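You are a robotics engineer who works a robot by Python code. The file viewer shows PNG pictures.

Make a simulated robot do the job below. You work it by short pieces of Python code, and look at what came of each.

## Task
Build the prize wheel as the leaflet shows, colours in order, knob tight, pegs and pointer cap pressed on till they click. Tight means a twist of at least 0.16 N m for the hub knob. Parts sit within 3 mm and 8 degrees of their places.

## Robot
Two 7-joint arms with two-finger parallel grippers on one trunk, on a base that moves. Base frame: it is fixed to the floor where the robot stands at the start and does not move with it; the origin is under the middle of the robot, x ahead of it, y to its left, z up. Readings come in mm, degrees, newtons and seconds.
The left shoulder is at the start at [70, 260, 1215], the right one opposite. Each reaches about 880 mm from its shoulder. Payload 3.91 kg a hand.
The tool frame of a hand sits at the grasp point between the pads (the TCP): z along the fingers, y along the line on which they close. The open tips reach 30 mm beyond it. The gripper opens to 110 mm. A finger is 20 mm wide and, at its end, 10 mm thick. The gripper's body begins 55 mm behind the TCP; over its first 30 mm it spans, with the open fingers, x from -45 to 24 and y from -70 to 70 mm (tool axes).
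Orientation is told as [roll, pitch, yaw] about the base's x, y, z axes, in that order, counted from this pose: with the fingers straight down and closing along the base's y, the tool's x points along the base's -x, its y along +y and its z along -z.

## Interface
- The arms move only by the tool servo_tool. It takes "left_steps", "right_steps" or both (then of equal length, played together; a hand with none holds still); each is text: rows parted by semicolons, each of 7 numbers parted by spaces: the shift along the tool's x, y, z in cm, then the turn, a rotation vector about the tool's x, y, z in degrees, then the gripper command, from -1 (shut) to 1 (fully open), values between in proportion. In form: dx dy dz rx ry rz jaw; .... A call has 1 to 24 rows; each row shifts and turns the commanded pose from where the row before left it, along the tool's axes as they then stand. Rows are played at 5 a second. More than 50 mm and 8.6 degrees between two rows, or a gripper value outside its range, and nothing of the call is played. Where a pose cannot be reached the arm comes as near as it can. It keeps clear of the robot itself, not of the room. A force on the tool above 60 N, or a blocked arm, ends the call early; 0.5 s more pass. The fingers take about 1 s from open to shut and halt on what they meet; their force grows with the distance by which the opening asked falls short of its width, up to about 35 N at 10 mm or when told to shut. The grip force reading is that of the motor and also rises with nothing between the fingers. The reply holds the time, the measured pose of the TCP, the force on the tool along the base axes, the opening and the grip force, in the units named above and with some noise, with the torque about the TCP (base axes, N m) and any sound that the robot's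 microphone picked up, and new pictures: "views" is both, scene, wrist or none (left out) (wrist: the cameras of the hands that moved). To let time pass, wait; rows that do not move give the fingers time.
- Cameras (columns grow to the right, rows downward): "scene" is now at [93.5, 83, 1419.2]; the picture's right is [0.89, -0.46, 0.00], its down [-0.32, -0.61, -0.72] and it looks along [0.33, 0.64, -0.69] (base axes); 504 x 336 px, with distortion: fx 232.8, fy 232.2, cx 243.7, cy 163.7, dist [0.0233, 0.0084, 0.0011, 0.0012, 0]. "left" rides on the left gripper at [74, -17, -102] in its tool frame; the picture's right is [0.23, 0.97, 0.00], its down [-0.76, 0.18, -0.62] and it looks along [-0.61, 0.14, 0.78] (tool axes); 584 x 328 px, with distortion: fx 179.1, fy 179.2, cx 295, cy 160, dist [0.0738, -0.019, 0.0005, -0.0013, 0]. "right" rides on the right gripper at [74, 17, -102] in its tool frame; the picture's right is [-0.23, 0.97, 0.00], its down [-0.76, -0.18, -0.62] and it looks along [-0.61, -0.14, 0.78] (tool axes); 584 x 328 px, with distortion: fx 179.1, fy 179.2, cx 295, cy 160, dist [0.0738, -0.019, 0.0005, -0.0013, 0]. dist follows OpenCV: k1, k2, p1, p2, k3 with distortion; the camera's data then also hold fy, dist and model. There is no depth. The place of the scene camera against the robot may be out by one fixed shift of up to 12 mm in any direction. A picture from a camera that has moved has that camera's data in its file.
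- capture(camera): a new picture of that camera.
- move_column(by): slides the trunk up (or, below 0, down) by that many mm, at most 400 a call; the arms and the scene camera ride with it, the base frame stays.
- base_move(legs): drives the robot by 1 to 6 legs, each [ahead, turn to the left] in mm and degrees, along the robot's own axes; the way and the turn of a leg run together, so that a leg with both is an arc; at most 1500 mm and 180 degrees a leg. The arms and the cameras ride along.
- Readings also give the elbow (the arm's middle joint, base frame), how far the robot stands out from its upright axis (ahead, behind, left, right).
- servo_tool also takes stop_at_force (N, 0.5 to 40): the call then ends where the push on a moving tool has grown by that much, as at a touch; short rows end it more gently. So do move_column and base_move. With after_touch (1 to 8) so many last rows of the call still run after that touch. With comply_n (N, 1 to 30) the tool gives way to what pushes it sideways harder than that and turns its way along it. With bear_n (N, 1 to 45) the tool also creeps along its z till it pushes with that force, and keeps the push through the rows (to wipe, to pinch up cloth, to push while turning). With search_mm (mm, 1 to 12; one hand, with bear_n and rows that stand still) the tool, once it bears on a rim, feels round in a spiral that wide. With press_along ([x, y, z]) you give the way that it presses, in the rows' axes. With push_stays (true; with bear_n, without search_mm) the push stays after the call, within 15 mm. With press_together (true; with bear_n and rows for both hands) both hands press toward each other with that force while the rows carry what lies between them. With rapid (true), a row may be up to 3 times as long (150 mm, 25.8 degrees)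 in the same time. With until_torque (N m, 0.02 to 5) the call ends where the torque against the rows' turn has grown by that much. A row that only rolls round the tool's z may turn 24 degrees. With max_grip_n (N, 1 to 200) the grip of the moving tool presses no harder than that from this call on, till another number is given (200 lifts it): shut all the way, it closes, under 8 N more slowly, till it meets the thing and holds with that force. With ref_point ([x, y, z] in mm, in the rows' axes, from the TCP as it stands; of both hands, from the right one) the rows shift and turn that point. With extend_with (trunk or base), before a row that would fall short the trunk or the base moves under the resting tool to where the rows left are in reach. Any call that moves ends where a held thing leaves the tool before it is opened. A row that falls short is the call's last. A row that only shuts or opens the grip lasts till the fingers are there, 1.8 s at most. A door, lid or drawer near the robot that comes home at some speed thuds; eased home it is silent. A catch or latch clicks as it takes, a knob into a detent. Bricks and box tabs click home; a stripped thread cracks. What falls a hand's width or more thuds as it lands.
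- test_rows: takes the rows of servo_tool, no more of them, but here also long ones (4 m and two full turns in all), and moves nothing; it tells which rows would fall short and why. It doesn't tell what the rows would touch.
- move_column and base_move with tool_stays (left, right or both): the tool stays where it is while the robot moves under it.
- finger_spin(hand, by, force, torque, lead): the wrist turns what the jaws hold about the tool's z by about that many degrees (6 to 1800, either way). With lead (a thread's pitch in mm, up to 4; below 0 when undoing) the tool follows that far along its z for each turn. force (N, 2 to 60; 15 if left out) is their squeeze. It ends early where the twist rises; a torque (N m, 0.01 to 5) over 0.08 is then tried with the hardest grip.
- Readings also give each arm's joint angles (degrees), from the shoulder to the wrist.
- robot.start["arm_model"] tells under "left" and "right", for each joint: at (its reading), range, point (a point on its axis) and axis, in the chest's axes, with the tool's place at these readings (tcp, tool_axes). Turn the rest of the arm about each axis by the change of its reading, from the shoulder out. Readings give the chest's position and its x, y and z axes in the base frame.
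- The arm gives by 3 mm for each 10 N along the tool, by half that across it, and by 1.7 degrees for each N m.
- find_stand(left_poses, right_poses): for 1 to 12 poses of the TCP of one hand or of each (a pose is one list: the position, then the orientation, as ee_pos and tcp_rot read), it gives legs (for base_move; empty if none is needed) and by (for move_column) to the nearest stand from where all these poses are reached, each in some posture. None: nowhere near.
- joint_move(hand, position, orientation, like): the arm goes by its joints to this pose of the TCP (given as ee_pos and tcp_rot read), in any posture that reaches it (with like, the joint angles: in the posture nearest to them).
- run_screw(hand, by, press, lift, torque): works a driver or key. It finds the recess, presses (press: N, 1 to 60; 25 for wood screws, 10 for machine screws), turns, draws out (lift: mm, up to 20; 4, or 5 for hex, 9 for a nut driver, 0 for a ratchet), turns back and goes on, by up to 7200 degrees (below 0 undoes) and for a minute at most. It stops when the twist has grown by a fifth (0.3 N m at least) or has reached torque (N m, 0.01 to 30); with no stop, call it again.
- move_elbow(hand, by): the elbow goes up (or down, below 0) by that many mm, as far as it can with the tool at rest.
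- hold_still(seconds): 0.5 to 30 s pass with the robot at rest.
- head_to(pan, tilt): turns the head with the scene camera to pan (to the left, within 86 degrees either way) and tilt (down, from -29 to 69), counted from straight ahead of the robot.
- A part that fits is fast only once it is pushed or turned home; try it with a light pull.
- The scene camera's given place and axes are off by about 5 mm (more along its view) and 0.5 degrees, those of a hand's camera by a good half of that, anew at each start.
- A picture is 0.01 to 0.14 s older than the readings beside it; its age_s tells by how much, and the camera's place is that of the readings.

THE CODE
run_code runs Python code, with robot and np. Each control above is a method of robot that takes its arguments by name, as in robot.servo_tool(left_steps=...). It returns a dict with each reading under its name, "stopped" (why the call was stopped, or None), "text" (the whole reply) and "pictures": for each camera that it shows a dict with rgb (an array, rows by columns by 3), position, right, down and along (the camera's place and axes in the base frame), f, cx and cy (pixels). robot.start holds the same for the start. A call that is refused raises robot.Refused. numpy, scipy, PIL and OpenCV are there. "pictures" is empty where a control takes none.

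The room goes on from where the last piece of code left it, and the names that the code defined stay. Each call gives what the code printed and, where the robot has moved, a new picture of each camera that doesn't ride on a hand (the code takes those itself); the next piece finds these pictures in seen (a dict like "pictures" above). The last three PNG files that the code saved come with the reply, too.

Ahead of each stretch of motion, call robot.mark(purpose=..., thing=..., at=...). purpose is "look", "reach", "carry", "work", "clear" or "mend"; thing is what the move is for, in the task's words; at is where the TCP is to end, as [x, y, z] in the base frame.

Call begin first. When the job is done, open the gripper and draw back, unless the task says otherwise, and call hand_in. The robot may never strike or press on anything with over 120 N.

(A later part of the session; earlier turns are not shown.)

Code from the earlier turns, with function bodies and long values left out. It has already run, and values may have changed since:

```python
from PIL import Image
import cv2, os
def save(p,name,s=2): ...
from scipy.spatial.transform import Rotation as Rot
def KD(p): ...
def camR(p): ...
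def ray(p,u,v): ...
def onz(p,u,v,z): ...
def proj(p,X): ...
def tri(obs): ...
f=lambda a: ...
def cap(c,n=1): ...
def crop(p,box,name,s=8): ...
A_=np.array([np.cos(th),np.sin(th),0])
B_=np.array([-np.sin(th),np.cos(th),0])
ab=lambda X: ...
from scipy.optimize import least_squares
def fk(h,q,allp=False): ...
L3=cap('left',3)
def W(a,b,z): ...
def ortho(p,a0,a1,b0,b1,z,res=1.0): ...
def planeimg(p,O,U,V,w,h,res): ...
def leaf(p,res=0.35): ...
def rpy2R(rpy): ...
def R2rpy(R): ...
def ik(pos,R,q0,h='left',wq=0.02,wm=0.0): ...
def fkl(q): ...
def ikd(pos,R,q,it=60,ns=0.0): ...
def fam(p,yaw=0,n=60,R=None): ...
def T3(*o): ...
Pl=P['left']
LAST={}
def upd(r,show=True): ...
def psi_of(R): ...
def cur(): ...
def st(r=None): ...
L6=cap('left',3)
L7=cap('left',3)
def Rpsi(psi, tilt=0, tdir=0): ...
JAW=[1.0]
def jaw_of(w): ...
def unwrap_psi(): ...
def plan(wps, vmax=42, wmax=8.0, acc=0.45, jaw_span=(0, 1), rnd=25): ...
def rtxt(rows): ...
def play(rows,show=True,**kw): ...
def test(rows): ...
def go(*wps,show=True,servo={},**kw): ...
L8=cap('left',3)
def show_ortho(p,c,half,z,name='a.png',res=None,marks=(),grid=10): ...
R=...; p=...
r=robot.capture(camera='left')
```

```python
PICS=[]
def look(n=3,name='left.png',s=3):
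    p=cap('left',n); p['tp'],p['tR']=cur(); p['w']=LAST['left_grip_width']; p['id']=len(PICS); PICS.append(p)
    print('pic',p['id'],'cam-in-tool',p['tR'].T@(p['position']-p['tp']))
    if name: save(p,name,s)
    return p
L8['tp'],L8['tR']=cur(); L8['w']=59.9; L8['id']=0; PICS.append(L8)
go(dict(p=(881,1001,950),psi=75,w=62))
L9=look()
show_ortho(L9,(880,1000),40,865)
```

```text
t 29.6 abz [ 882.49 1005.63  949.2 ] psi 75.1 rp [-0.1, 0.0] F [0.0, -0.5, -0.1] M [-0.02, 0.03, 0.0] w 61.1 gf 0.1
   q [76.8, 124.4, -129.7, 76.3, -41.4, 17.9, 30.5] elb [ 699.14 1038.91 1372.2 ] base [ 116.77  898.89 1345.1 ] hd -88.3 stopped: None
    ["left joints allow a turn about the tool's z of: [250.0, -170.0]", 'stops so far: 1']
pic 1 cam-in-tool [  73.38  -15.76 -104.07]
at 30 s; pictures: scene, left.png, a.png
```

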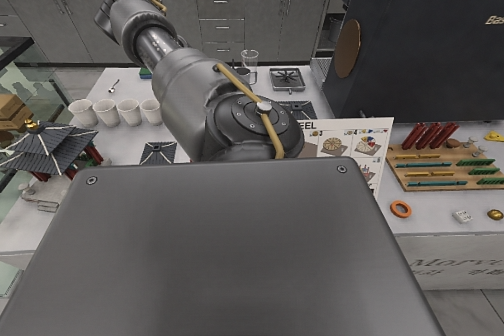

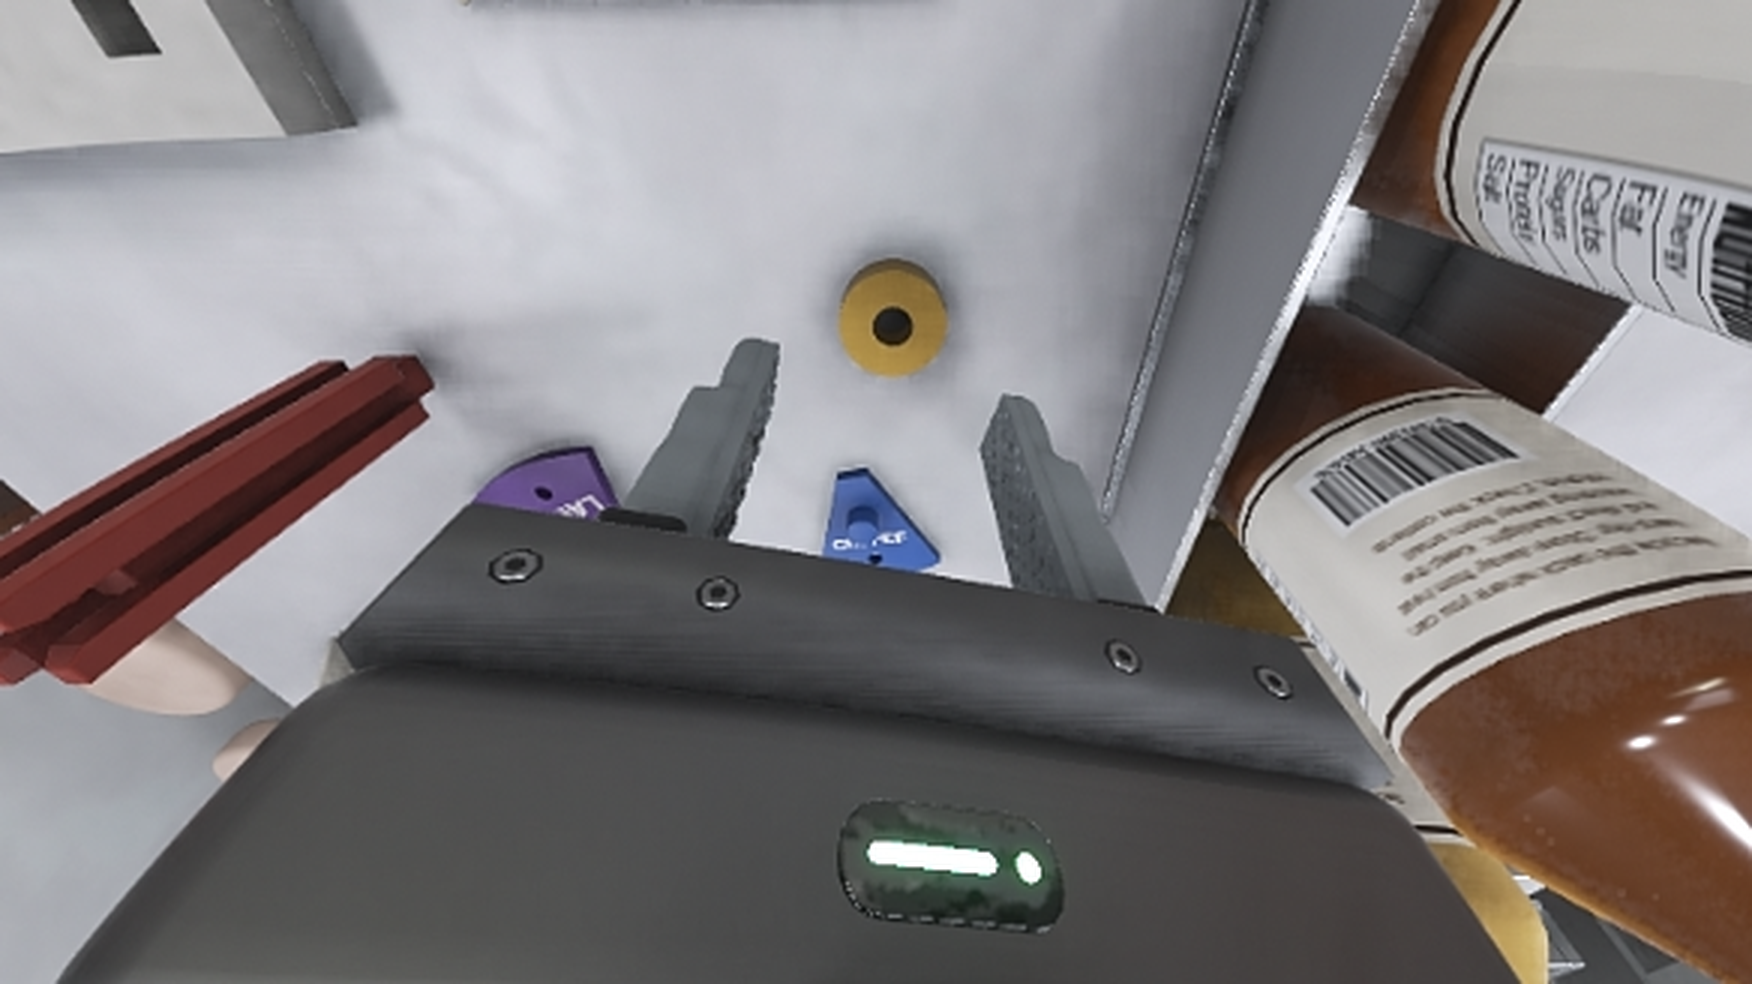

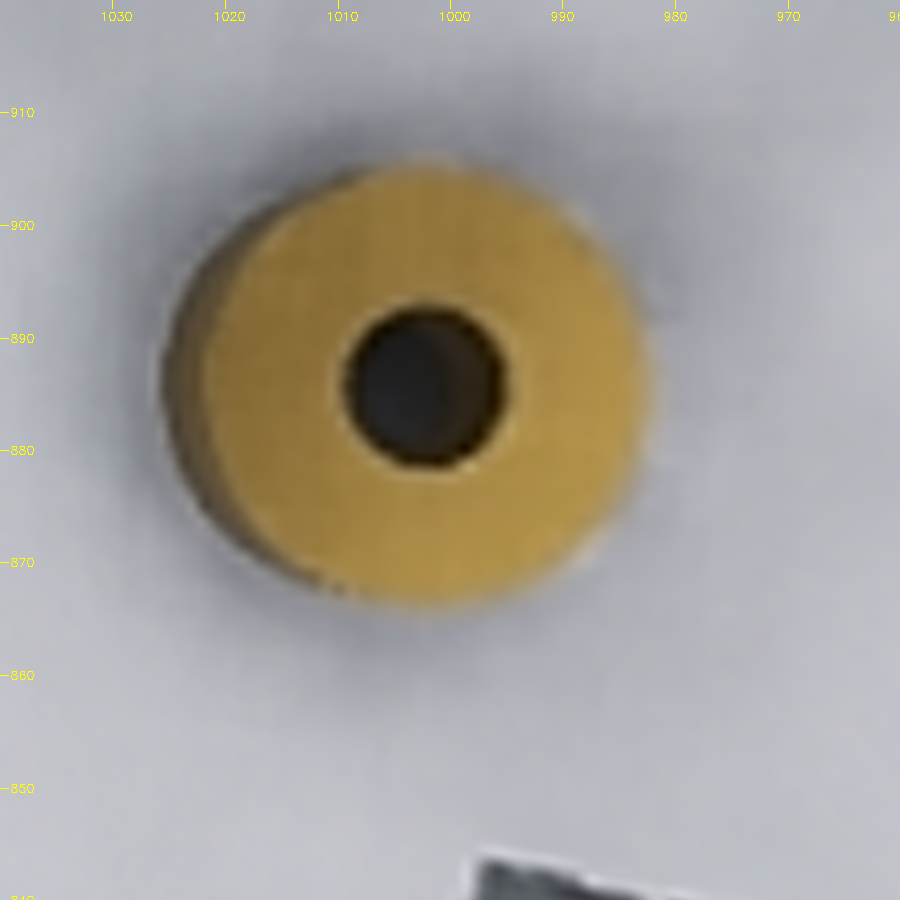

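```python
CAM0=np.array([74,-17,-102.]); 
RC0=np.mean([pp['tR'].T@camR(pp) for pp in PICS],0); u_,_,v_=np.linalg.svd(RC0); RC0=u_@v_; print(RC0.round(4).tolist())
def toolcam(p,dt=np.zeros(3),dr=np.zeros(3)):
    q=dict(p); Rc=Rot.from_rotvec(np.radians(dr)).as_matrix()@RC0
    q['position']=CAM0+dt; q['right'],q['down'],q['along']=Rc.T; return q
def overlay(p,polys,box,s=8,name='a.png',cam=None,dots=()):
    im=np.array(Image.fromarray(p['rgb']).crop(box).resize(((box[2]-box[0])*s,(box[3]-box[1])*s),Image.BICUBIC))
    for pl in polys:
        uv=(proj(cam or p,pl)-np.array(box[:2])+0.5)*s-0.5
        cv2.polylines(im,[np.round(uv*16).astype('i4')],False,(255,0,255),1,cv2.LINE_AA,4)
    for d in dots:
        uv=((proj(cam or p,d)-np.array(box[:2])+0.5)*s-0.5)[0]; cv2.drawMarker(im,tuple(np.round(uv).astype(int).tolist()),(0,255,255),cv2.MARKER_CROSS,9,1)
    if name: Image.fromarray(im).save(name)
    return im
def fing(w):
    o=[]
    for sg in (-1,1):
        y=sg*w/2
        o.append([[10,y,-20],[10,y,30],[-10,y,30],[-10,y,-20]]); o.append([[10,y,30],[10,y+sg*10,30],[10,y+sg*10,10]])
    return [np.array(x,float) for x in o]
overlay(L9,fing(61.1),(205,95,385,205),8,'a.png',toolcam(L9))
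overlay(L3,fing(110.1),(185,85,405,205),7,'b.png',toolcam(L3))
```

```text
[[0.226, -0.7612, -0.6078], [0.9741, 0.1773, 0.1401], [0.0011, -0.6237, 0.7816]]
at 30 s; pictures: a.png, b.png
```

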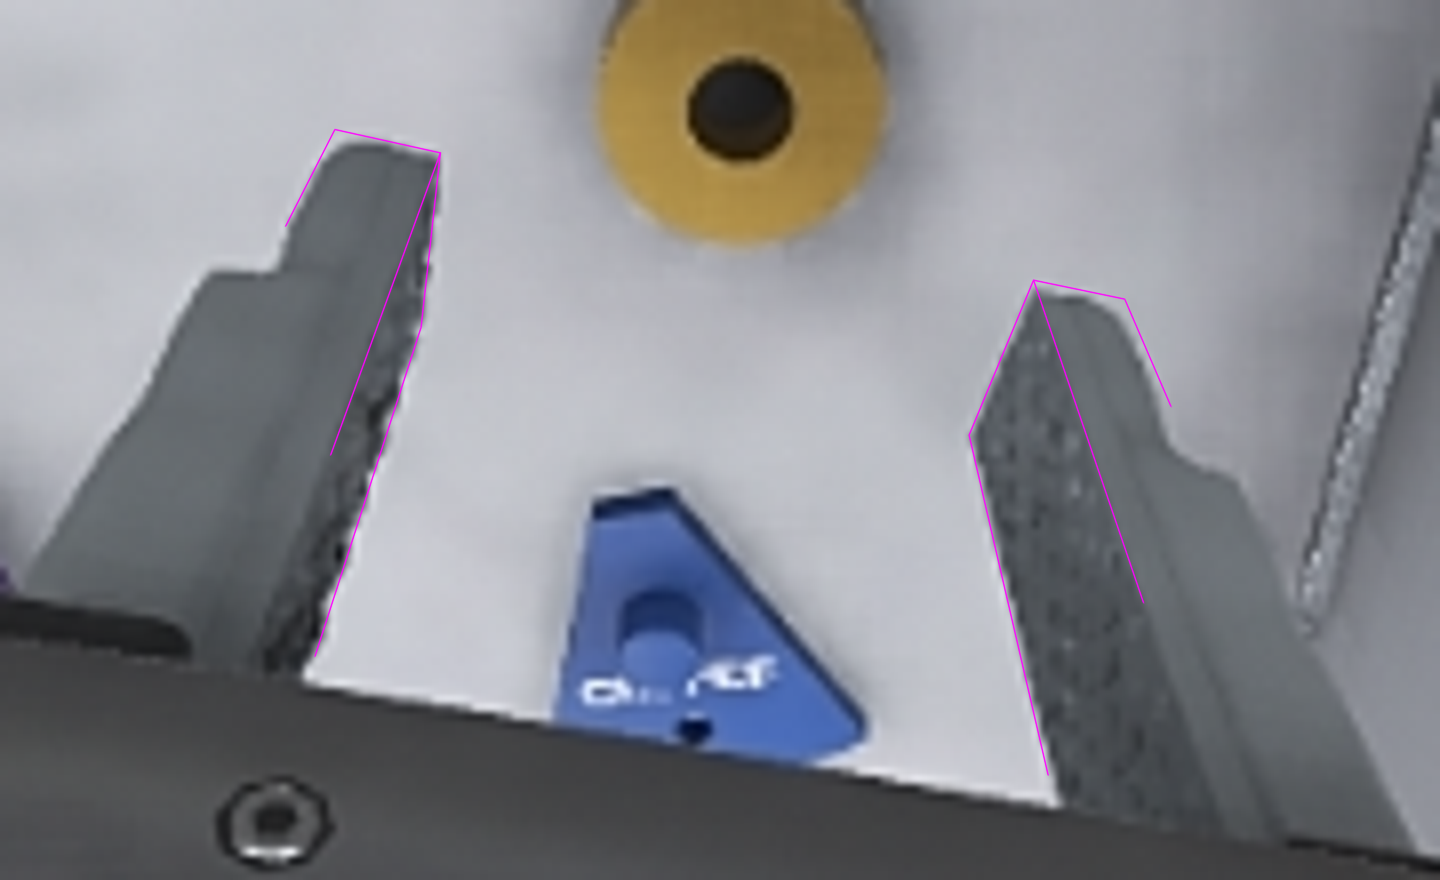

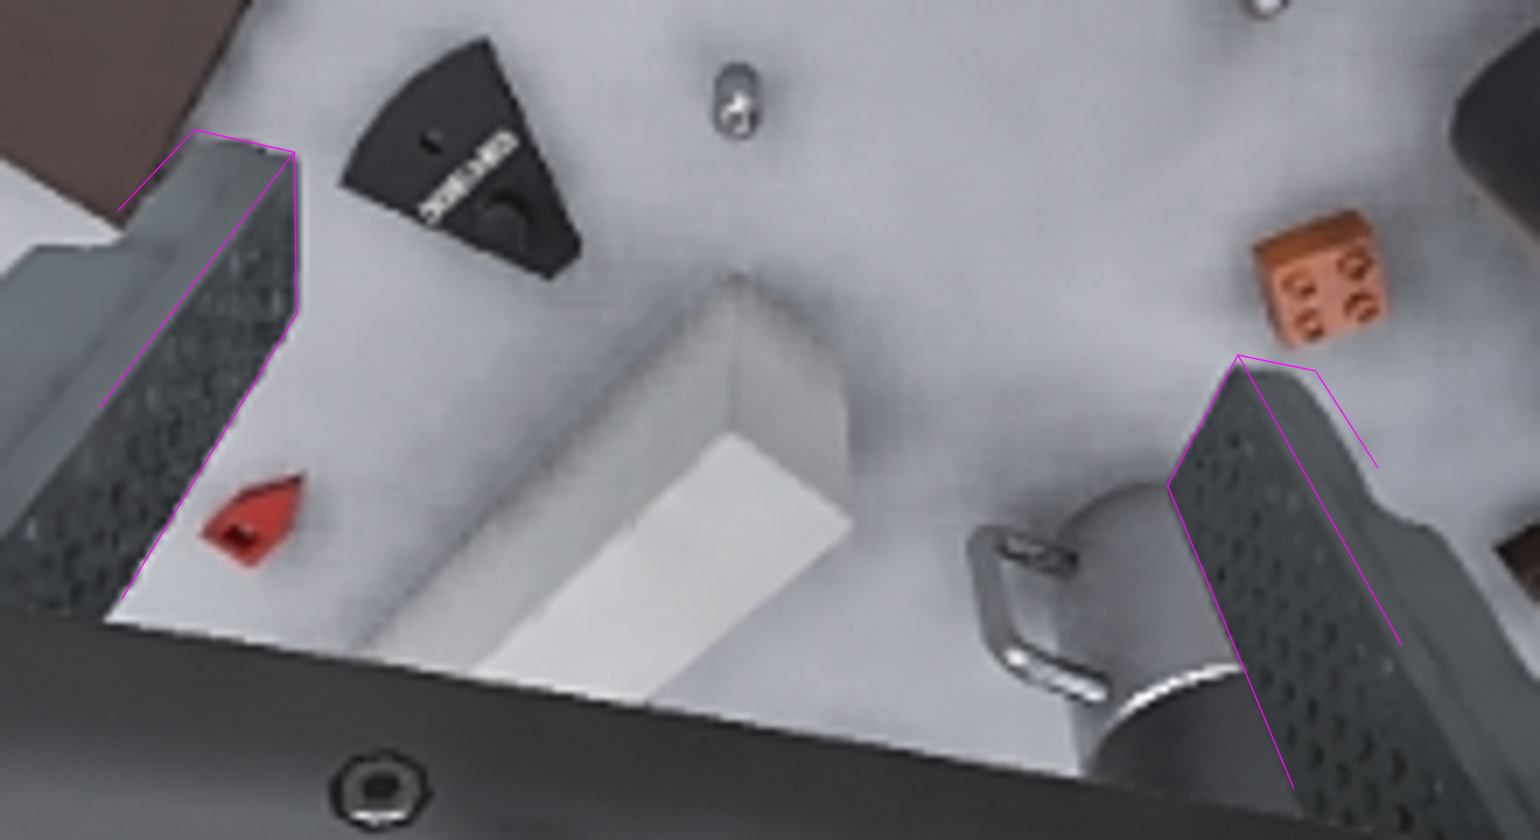

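```python
from scipy.ndimage import map_coordinates, gaussian_filter
CAL=dict(dt=np.zeros(3),dr=np.zeros(3))
def tc(p):
    # camera placed by the tool reading and the (calibrated) mount
    q=dict(p); Rc=p['tR']@Rot.from_rotvec(np.radians(CAL['dr'])).as_matrix()@RC0
    q['position']=p['tp']+p['tR']@(CAM0+CAL['dt']); q['right'],q['down'],q['along']=Rc.T; return q
def samp(p,X):
    sh=X.shape[:-1]; uv=proj(p,X.reshape(-1,3)); im=p['rgb'].astype(float)
    return np.stack([map_coordinates(im[...,k],[uv[:,1],uv[:,0]],order=3,mode='nearest') for k in range(3)],-1).reshape(*sh,3)
def fitcircle(p,c,r,z,search=2.5,angs=None,fixr=False,sign=None):
    angs=np.radians(np.arange(0,360,6) if angs is None else angs); c=np.array(c[:2],float)
    for it in range(2):
        rr=r+np.arange(-search,search+.01,0.1)
        a=c[0]+np.outer(np.cos(angs),rr); b=c[1]+np.outer(np.sin(angs),rr)
        X=a[...,None]*A_+b[...,None]*B_+np.array([0,0,z]); I=samp(p,X)
        G=np.gradient(gaussian_filter(I,(0,2,0)),axis=1)
        g=np.linalg.norm(G,axis=2) if sign is None else sign*G.mean(2)
        k=g.argmax(1); ea=a[np.arange(len(k)),k]; eb=b[np.arange(len(k)),k]
        fn=lambda x:np.hypot(ea-x[0],eb-x[1])-(r if fixr else x[2])
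        s=least_squares(fn,[c[0],c[1],r],loss='soft_l1',f_scale=0.2); c=s.x[:2]
        if not fixr: r=s.x[2]
        search=max(1.2,search*0.6)
    return np.r_[c,r,np.median(np.abs(s.fun))]
for pic in (L8,L9):
    q=tc(pic); print(fitcircle(q,(884,1002),7.2,864,3.5),fitcircle(q,(884,1002),20,864,3.5,angs=np.arange(160,360,6)))
c=fitcircle(tc(L9),(884,1002),7.2,864,3.5)
robot.mark(purpose="reach",thing="washer",at=list(W(c[0],c[1],882)))
go(dict(p=(c[0],c[1],890),w=56))
L10=look()
print(fitcircle(tc(L10),c,7.2,864,3.5),fitcircle(tc(L10),c,20,864,3.5))
```

```text
[ 883.07 1000.17    7.25    0.09] [ 883.12 1000.23   19.71    0.13]
[ 884.52 1003.41    7.19    0.09] [ 884.54 1003.11   19.37    0.17]
t 30.7 abz [ 884.91 1000.1   889.4 ] psi 74.7 rp [-0.2, 0.0] F [0.2, -0.5, 0.5] M [0.01, -0.02, -0.01] w 56.5 gf 0.0
   q [90.7, 121.6, -142.4, 68.5, -40.1, 16.5, 27.8] elb [ 707.19 1027.26 1316.3 ] base [ 117.16  899.22 1343.2 ] hd -88.3 stopped: None
    ["left joints allow a turn about the tool's z of: [200.0, -180.0]", 'stops so far: 1']
pic 2 cam-in-tool [  72.93  -18.36 -101.94]
[ 885.44 1003.2     7.15    0.08] [ 885.41 1003.19   19.38    0.06]
at 31 s; pictures: scene, left.png
```

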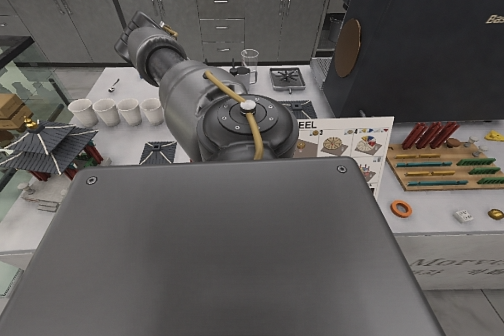

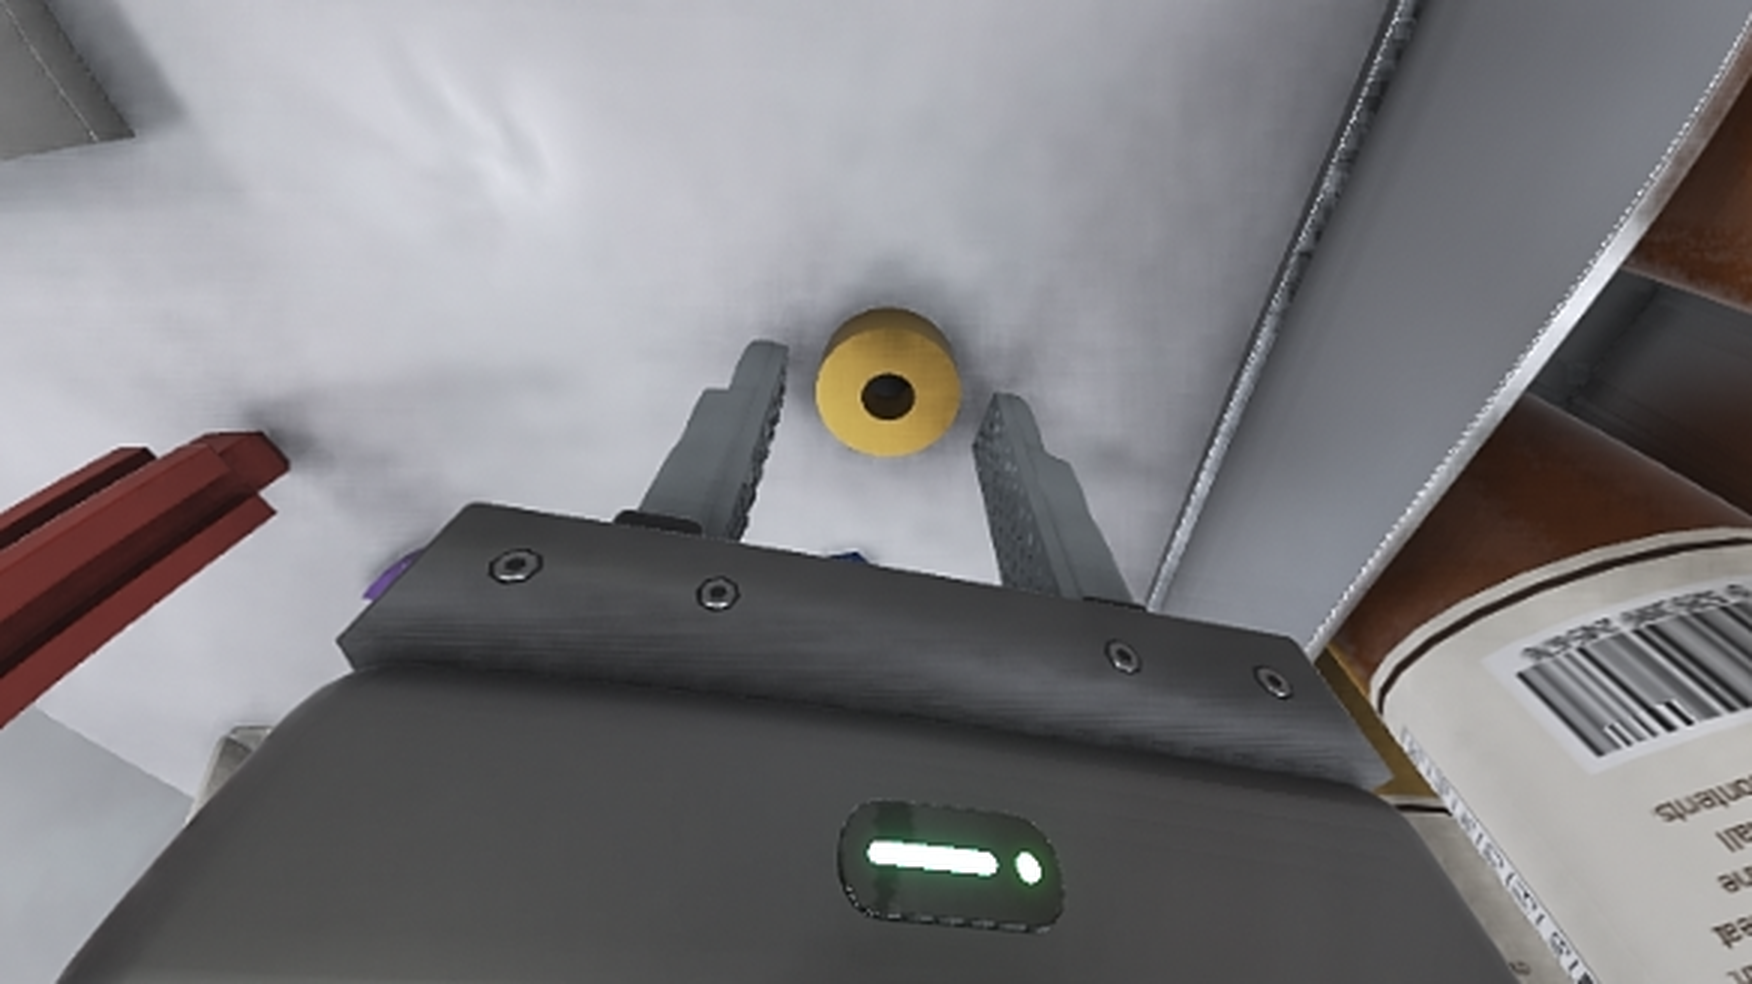

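```python
def rel(da=0,db=0,dz=0,n=1,w=None,dpsi=0):
    p,R=cur(); d=R.T@(da*A_+db*B_+np.array([0,0,dz]))/10/n
    j=JAW[0] if w is None else (jaw_of(w) if w>0 else -1)
    rows=[]
    for i in range(n):
        Rk=Rot.from_euler('z',dpsi*i/n,degrees=True).as_matrix()
        rows.append(np.r_[Rk@d,0,0,-dpsi/n,j])
    return rows
r=play(rel(0.5,3.1,-4,1)+rel(0,0,-10,5),stop_at_force=3)
L11=look()
print(fitcircle(tc(L11),c,7.2,864,3.5),fitcircle(tc(L11),c,20,864,3.5))
```

```text
t 32.4 abz [ 885.99 1004.5   879.9 ] psi 75.0 rp [0.0, -0.1] F [-0.3, -0.3, 0.9] M [0.04, -0.01, -0.01] w 56.5 gf 0.0
   q [97.8, 123.7, -141.7, 64.3, -46.4, 13.9, 21.4] elb [ 699.22 1034.48 1294.6 ] base [ 119.48  899.38 1344.9 ] hd -88.3 stopped: stopped in row 6 (left hand): the force on the tool changed by as much as was asked; the commanded pose now lies on the row's line, as far along as the tool got
    ["left joints allow a turn about the tool's z of: [200.0, -190.0]", 'stops so far: 1', "stopped in row 6 (left hand): the force on the tool changed by as much as was asked; the commanded pose now lies on the row's line, as far along as the tool got"]
pic 3 cam-in-tool [  74.02  -15.98 -103.63]
[ 885.1  1003.29    7.2     0.08] [ 885.05 1003.26   19.47    0.1 ]
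at 32 s; pictures: scene, left.png
```

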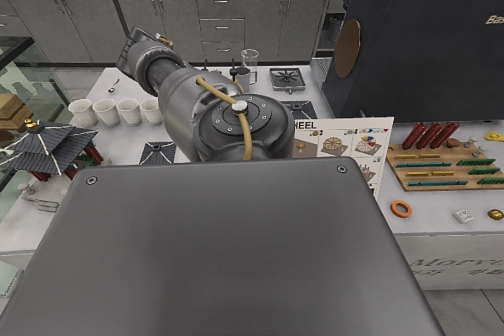

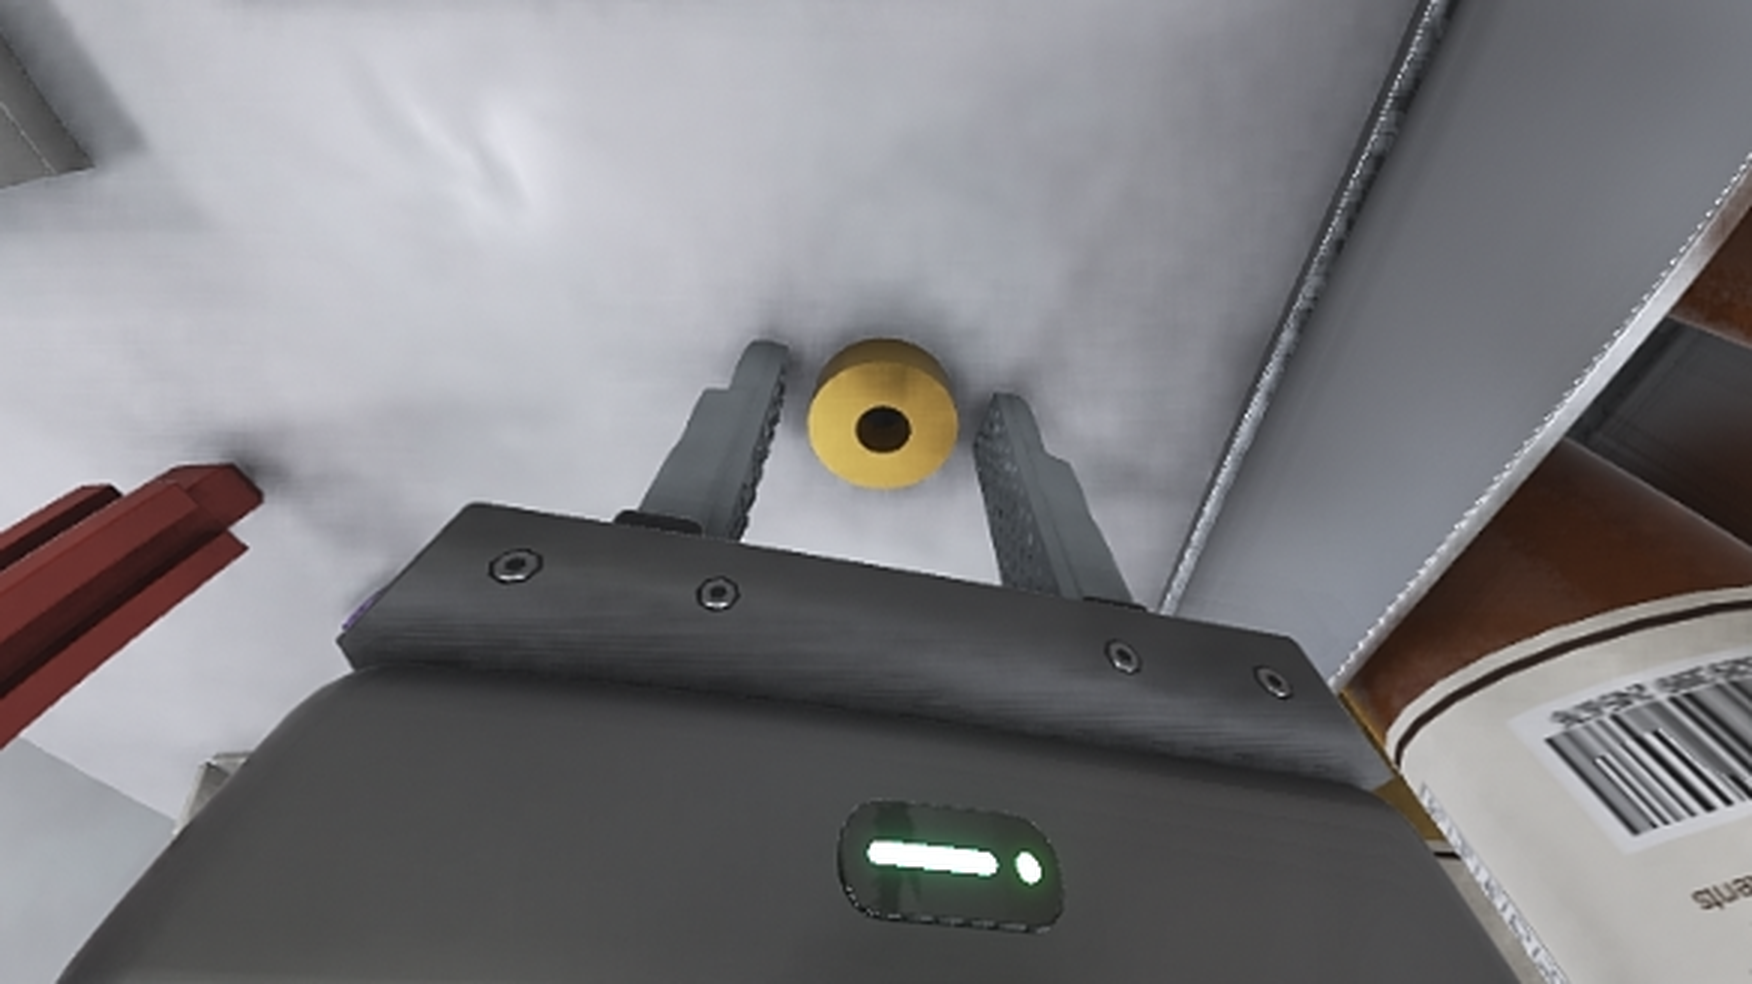

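```python
r=play(rel(-0.9,-1.2,2,1)+[np.r_[0,0,0,0,0,0,-1]])
robot.mark(purpose="carry",thing="washer",at=list(W(628,-482,890)))
rows=plan([dict(p=(870,990,1065),r=90),dict(p=(845,540,1065),psi=85)]); test(rows)
for name,(da,db,z) in dict(red=(163,6,885),red2=(163,-100,885),red3=(163,150,885),knob=(158,-100,885),wheel=(298,186,890),yel=(504,161,885),axle=(236,422,900),axlehi=(236,422,1000),travel=(455,290,1065)).items():
    o=fam((70+db,260+da,z-1345),n=30); print(name,len(o))
    for q in o[::max(1,len(o)//4)]: print('  ',q.round(),fkl(q)[2][3].round())
```

```text
t 33.8 abz [ 885.4  1004.74  881.7 ] psi 75.0 rp [0.0, 0.0] F [-1.4, -0.6, 0.8] M [-0.03, 0.0, -0.05] w 37.7 gf 35.1
   q [99.0, 124.4, -140.3, 64.0, -48.5, 12.6, 19.9] elb [ 698.54 1040.17 1291.  ] base [ 117.27  897.79 1345.4 ] hd -88.3 stopped: None
    ["left joints allow a turn about the tool's z of: [200.0, -180.0]", 'stops so far: 1']
16 left hand would fall short: row 14 (row 14: joint 5 at its end (1 is at the shoulder); short by 15.0 mm and 0.0 degrees; another posture of the arm reaches the last pose; with extend_with the robot looks for a place from which the rows are in reach)
red 15
   [-55.  42.  25. 138. -84. -46. 103.] [-137.  524. -177.]
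   [  7.  88. -95. 137.  -3. -49.  93.] [ 73. 637. -44.]
   [  38.   -8.  144.  138.  -53. -110.  -95.] [ 280.  225. -314.]
   [  56.   86. -147.  137.    1.  -49.   92.] [ 89. 637. -44.]
   [138.  93. 137. 137.  -7. -49.  93.] [ 59. 637. -45.]
red2 9
   [-66.  12.  49. 135. -82. -42.  62.] [-256.  359. -167.]
   [-65.  11.  50. 135. -84. -41.  62.] [-255.  354. -173.]
   [-65.  11.  50. 135. -84. -41.  62.] [-255.  354. -173.]
   [101. 102. 147. 134.  30. -43.  57.] [-21. 626. -45.]
   [116. 100. 129. 134.  37. -43.  57.] [  0. 629. -55.]
red3 9
   [  -5.  -16.   55.  131.  -10. -115.  -47.] [  53.  182. -371.]
   [  2.  73. -41. 130. -70. -37. 130.] [  98.  617. -126.]
   [  85.   71. -147.  131.  -36.  -36.  131.] [205. 613. -38.]
   [ 85.  18. 147. 130.  45. -37. 134.] [420. 394. -57.]
   [ 85.  18. 147. 130.  45. -37. 134.] [420. 394. -57.]
knob 18
   [-66.  11.  48. 135. -82. -42.  62.] [-257.  356. -168.]
   [-66.  11.  48. 135. -82. -42.  62.] [-257.  356. -168.]
   [ -10.   81. -115.  135.   51.  -43.   55.] [ 42. 629. -86.]
   [  25.   -5.  147.  135.  -26. -113. -124.] [ 208.  246. -353.]
   [125.  99. 117. 135.  40. -43.  55.] [  5. 629. -63.]
wheel 13
   [-65.  97.  11. 111. -38. -14. 109.] [133. 634.  -4.]
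   [-11.  86. -30. 110. -52. -16. 105.] [ 89. 637. -44.]
   [  59.   88. -104.  110.  -47.  -15.  106.] [103. 637. -29.]
   [ 69.  14. 114. 107.  79. -25. 147.] [ 401.  381. -140.]
   [  99.   87. -147.  111.  -44.  -15.  107.] [113. 637. -19.]
yel 15
   [-11.  62.  30.  50. -84. -32.  39.] [  66.  601. -167.]
   [   9.   31.   61.   70.   28. -103.  -93.] [ 135.  478. -304.]
   [  13.   31.   81.   68.  -42. -104.  -42.] [ 146.  482. -298.]
   [  17.   39.   47.   50.   84. -102. -142.] [ 170.  518. -260.]
   [ 74.  50. 130.  62.  61.   3. 154.] [283. 564. -81.]
axle 15
   [  20.   15.   19.   86.   19. -111.  -41.] [ 224.  366. -331.]
   [ 49.  53. -53.  73. -84. -23. 100.] [ 267.  548. -149.]
   [ 61.  56. -78.  76. -73. -12. 106.] [ 278.  558. -108.]
   [  82.    1.  118.   79.   61.   -3. -172.] [442. 297. -65.]
   [ 95.  13. 147.  84.  32.  10. 170.] [436. 361.   9.]
axlehi 5
   [-61. 147.  -3.  96. -13.  18. 145.] [362. 467. 125.]
   [-61. 147.  -3.  96. -13.  18. 145.] [362. 467. 125.]
   [ 75.  61. -82.  86. -84.  -7. 115.] [275. 576. -50.]
   [ 75.  61. -82.  86. -84.  -7. 115.] [275. 576. -50.]
   [111.  13. 147.  95.  27.  16. 163.] [418. 364. 109.]
travel 12
   [-47. 135. -41.  86.   8.  32. 127.] [271. 543. 153.]
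   [-36. 123. -24.  85. -26.  31. 108.] [208. 585. 140.]
   [ 98.  32. 102.  75.  76.  11. 163.] [374. 484.  37.]
   [123.  39. 129.  84.  30.  30. 139.] [313. 518. 135.]
at 34 s; pictures: scene
```

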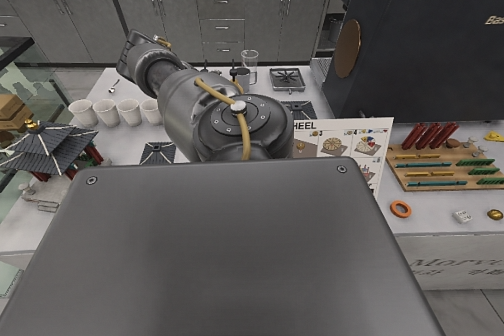

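```python
def ikfix(pos,R,q,j,it=40):
    q=np.array(q,float); idx=[i for i in range(7) if i!=j]
    for k in range(it):
        T,Ro,pts,ax=fkl(q); e=np.r_[pos-T,Rot.from_matrix(R@Ro.T).as_rotvec()*300]
        if np.linalg.norm(e)<0.1: break
        J=np.vstack([np.cross(ax,T-pts).T,ax.T*300])[:,idx]
        dq=J.T@np.linalg.solve(J@J.T+25*np.eye(6),e); dq*=min(1,0.3/np.abs(dq).max()); q[idx]+=np.degrees(dq)
    return q,np.linalg.norm(e)
for da in (160,240,330,455):
    print('da',da)
    for dz in (-280,-330,-400,-460):
        q=np.array([60,100,-135,90,-30,0,90.]); s=''
        for db in (-100,0,100,200,300,400,500):
            q2,e=ikfix(np.array([70+db,260+da,dz]),rpy2R([0,0,0]),q,2)
            if e<1: q=q2
            s+=' | %4d: j1 %4d j2 %3d j4 %3d j5 %4d'%(db,q2[0],q2[1],q2[3],q2[4]) if e<1 else ' | %4d: ---'%db
        print(dz,s)
```

```text
da 160
-280  | -100: j1   41 j2 137 j4 157 j5   -7 |    0: --- |  100: j1   51 j2  82 j4 173 j5  108 |  200: j1   80 j2  71 j4 153 j5  118 |  300: j1   90 j2  60 j4 128 j5  127 |  400: j1   92 j2  48 j4  98 j5  132 |  500: j1   88 j2  35 j4  56 j5  131
-330  | -100: j1   67 j2 141 j4 153 j5  -37 |    0: j1  -46 j2  60 j4 215 j5  102 |  100: j1   26 j2  38 j4 214 j5  175 |  200: j1   43 j2  16 j4 241 j5  201 |  300: j1   53 j2   4 j4 266 j5  220 |  400: j1   61 j2   0 j4 291 j5  236 |  500: j1   70 j2   1 j4 320 j5  255
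-400  | -100: j1   -1 j2  84 j4 145 j5   66 |    0: j1   56 j2  99 j4 147 j5  -19 |  100: j1   83 j2  84 j4 144 j5  -54 |  200: j1   93 j2  72 j4 134 j5  -56 |  300: j1   97 j2  61 j4 119 j5  -53 |  400: j1   97 j2  50 j4 100 j5  -50 |  500: j1   94 j2  37 j4  75 j5  -49
-460  | -100: j1    6 j2  78 j4 134 j5   55 |    0: j1   42 j2  86 j4 137 j5    3 |  100: j1   69 j2  79 j4 134 j5  -34 |  200: j1   81 j2  68 j4 125 j5  -44 |  300: j1   87 j2  57 j4 111 j5  -45 |  400: j1   89 j2  47 j4  93 j5  -44 |  500: j1   86 j2  34 j4  68 j5  -44
da 240
-280  | -100: --- |    0: --- |  100: --- |  200: j1  134 j2  93 j4 136 j5  -91 |  300: j1  123 j2  75 j4 119 j5  -75 |  400: j1  116 j2  60 j4  99 j5  -66 |  500: j1  108 j2  45 j4  73 j5  -62
-330  | -100: --- |    0: --- |  100: --- |  200: j1  119 j2  91 j4 131 j5  -78 |  300: j1  113 j2  74 j4 116 j5  -67 |  400: j1  108 j2  59 j4  97 j5  -60 |  500: j1  102 j2  44 j4  71 j5  -57
-400  | -100: j1   81 j2 141 j4 133 j5  -45 |    0: --- |  100: j1   98 j2 104 j4 133 j5  -62 |  200: j1   99 j2  86 j4 124 j5  -59 |  300: j1   99 j2  70 j4 110 j5  -54 |  400: j1   97 j2  57 j4  91 j5  -51 |  500: j1   93 j2  42 j4  65 j5  -50
-460  | -100: j1   17 j2  92 j4 125 j5   31 |    0: j1   53 j2  98 j4 128 j5  -10 |  100: j1   75 j2  92 j4 125 j5  -35 |  200: j1   84 j2  79 j4 116 j5  -43 |  300: j1   88 j2  66 j4 103 j5  -44 |  400: j1   88 j2  53 j4  85 j5  -43 |  500: j1   84 j2  39 j4  57 j5  -44
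da 330
-280  | -100: --- |    0: --- |  100: --- |  200: j1  147 j2 104 j4 116 j5 -106 |  300: j1  126 j2  82 j4 103 j5  -80 |  400: j1  115 j2  64 j4  83 j5  -69 |  500: j1  104 j2  46 j4  54 j5  -66
-330  | -100: --- |    0: --- |  100: --- |  200: j1  130 j2 101 j4 114 j5  -88 |  300: j1  115 j2  80 j4 101 j5  -70 |  400: j1  107 j2  63 j4  82 j5  -62 |  500: j1   97 j2  45 j4  52 j5  -60
-400  | -100: --- |    0: --- |  100: --- |  200: j1  105 j2  94 j4 109 j5  -62 |  300: j1  100 j2  76 j4  96 j5  -55 |  400: j1   96 j2  60 j4  77 j5  -51 |  500: j1   87 j2  42 j4  45 j5  -52
-460  | -100: j1   27 j2 100 j4 112 j5   16 |    0: j1   66 j2 107 j4 114 j5  -23 |  100: j1   83 j2 100 j4 111 j5  -40 |  200: j1   88 j2  86 j4 103 j5  -43 |  300: j1   88 j2  71 j4  90 j5  -43 |  400: j1   86 j2  57 j4  70 j5  -43 |  500: j1   77 j2  37 j4  33 j5  -45
da 455
-280  | -100: --- |    0: --- |  100: --- |  200: j1  152 j2 103 j4  81 j5 -105 |  300: j1  121 j2  80 j4  72 j5  -78 |  400: j1  105 j2  60 j4  47 j5  -70 |  500: ---
-330  | -100: --- |    0: --- |  100: --- |  200: j1  133 j2 100 j4  82 j5  -87 |  300: j1  111 j2  79 j4  71 j5  -68 |  400: j1   98 j2  59 j4  47 j5  -62 |  500: ---
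-400  | -100: --- |    0: --- |  100: --- |  200: j1  105 j2  92 j4  81 j5  -60 |  300: j1   96 j2  75 j4  68 j5  -53 |  400: j1   85 j2  56 j4  41 j5  -51 |  500: ---
-460  | -100: j1   31 j2  99 j4  88 j5   13 |    0: j1   74 j2 107 j4  89 j5  -30 |  100: j1   85 j2  98 j4  85 j5  -40 |  200: j1   85 j2  85 j4  77 j5  -41 |  300: j1   82 j2  70 j4  62 j5  -40 |  400: j1   73 j2  50 j4  30 j5  -41 |  500: ---
at 34 s; pictures: none, as the robot has not moved
```

```python
rows=plan([dict(p=(875,995,940),r=45),dict(p=(850,620,940),r=70),dict(p=(840,505,1055),psi=85)])
t=test(rows)
if 'every row is in reach' in t['text']:
    play(rows); L12=look()
```

```text
16 every row is in reach
t 38.3 abz [ 838.5   503.12 1053.7 ] psi 84.8 rp [0.0, -0.1] F [0.2, 0.0, -1.0] M [0.03, 0.03, -0.01] w 37.6 gf 34.8
   q [104.3, 73.5, -119.7, 63.4, -77.5, 10.7, 73.1] elb [ 737.37  713.57 1361.  ] base [ 117.72  897.82 1345.7 ] hd -88.3 stopped: None
    ["left joints allow a turn about the tool's z of: [250.0, -100.0]", 'stops so far: 1']
pic 4 cam-in-tool [  72.69  -19.05 -104.73]
at 38 s; pictures: scene, left.png
```

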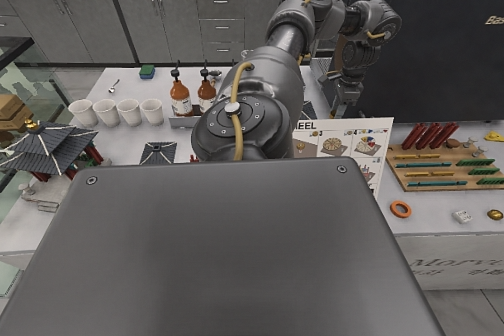

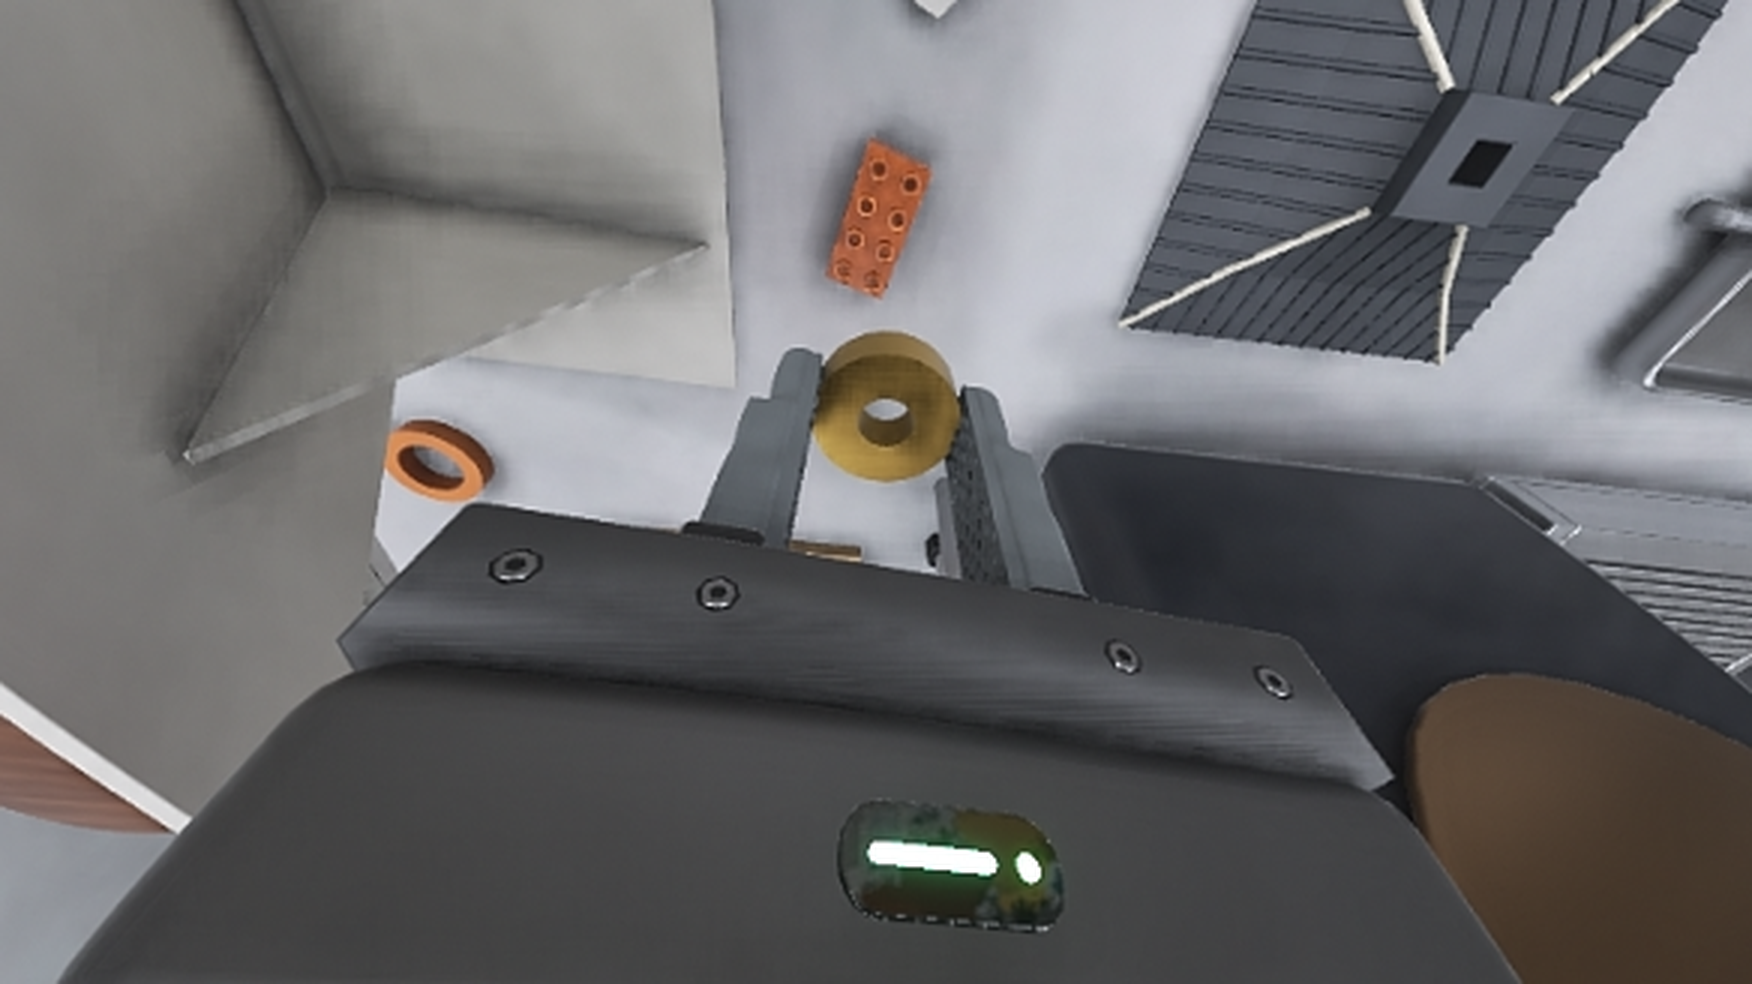

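```python
def rob():
    x,y,h=LAST['robot x, y, heading']; c=ab(np.array(LAST['chest position'])); ax=np.array(LAST['chest axes'])
    return c[0],c[1],psi_of(np.array([ax[0],ax[1],ax[2]]).T)
print(rob())
def drive(b,a=130,show=True):
    a0,b0,h=rob(); L=b0-b     # ahead is -b
    # one arc: mean heading steers a toward the lane, kept small
    want=-90+np.degrees((a-a0)/L) if abs(L)>250 else -90
    turn=2*(want-h); turn=float(np.clip(h+turn,-90.8,-89.2)-h)
    if abs(turn)<0.4: turn=0.
    print('drive',round(L),round(turn,2))
    return upd(robot.base_move(legs=[[float(L),turn]]),show)
upd(robot.base_move(legs=[[848,-1.7]])); print(rob())
L13=look()
```

```text
(np.float64(117.71978446279074), np.float64(897.8152941145712), np.float64(-88.30277012221202))
t 43.0 abz [ 845.38 -378.09 1054.4 ] psi 83.5 rp [0.0, 0.1] F [-0.3, -0.6, -1.1] M [-0.01, -0.03, 0.01] w 37.6 gf 35.1
   q [104.3, 73.5, -119.7, 63.4, -77.4, 10.7, 73.1] elb [ 751.7  -166.42 1364.8 ] base [ 134.47   33.3  1347.3 ] hd -89.6 stopped: None
    ['stops so far: 1']
(np.float64(134.4704826683055), np.float64(33.30074009617431), np.float64(-89.57947636806963))
pic 5 cam-in-tool [  72.54  -17.2  -102.27]
at 43 s; pictures: scene, left.png
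```

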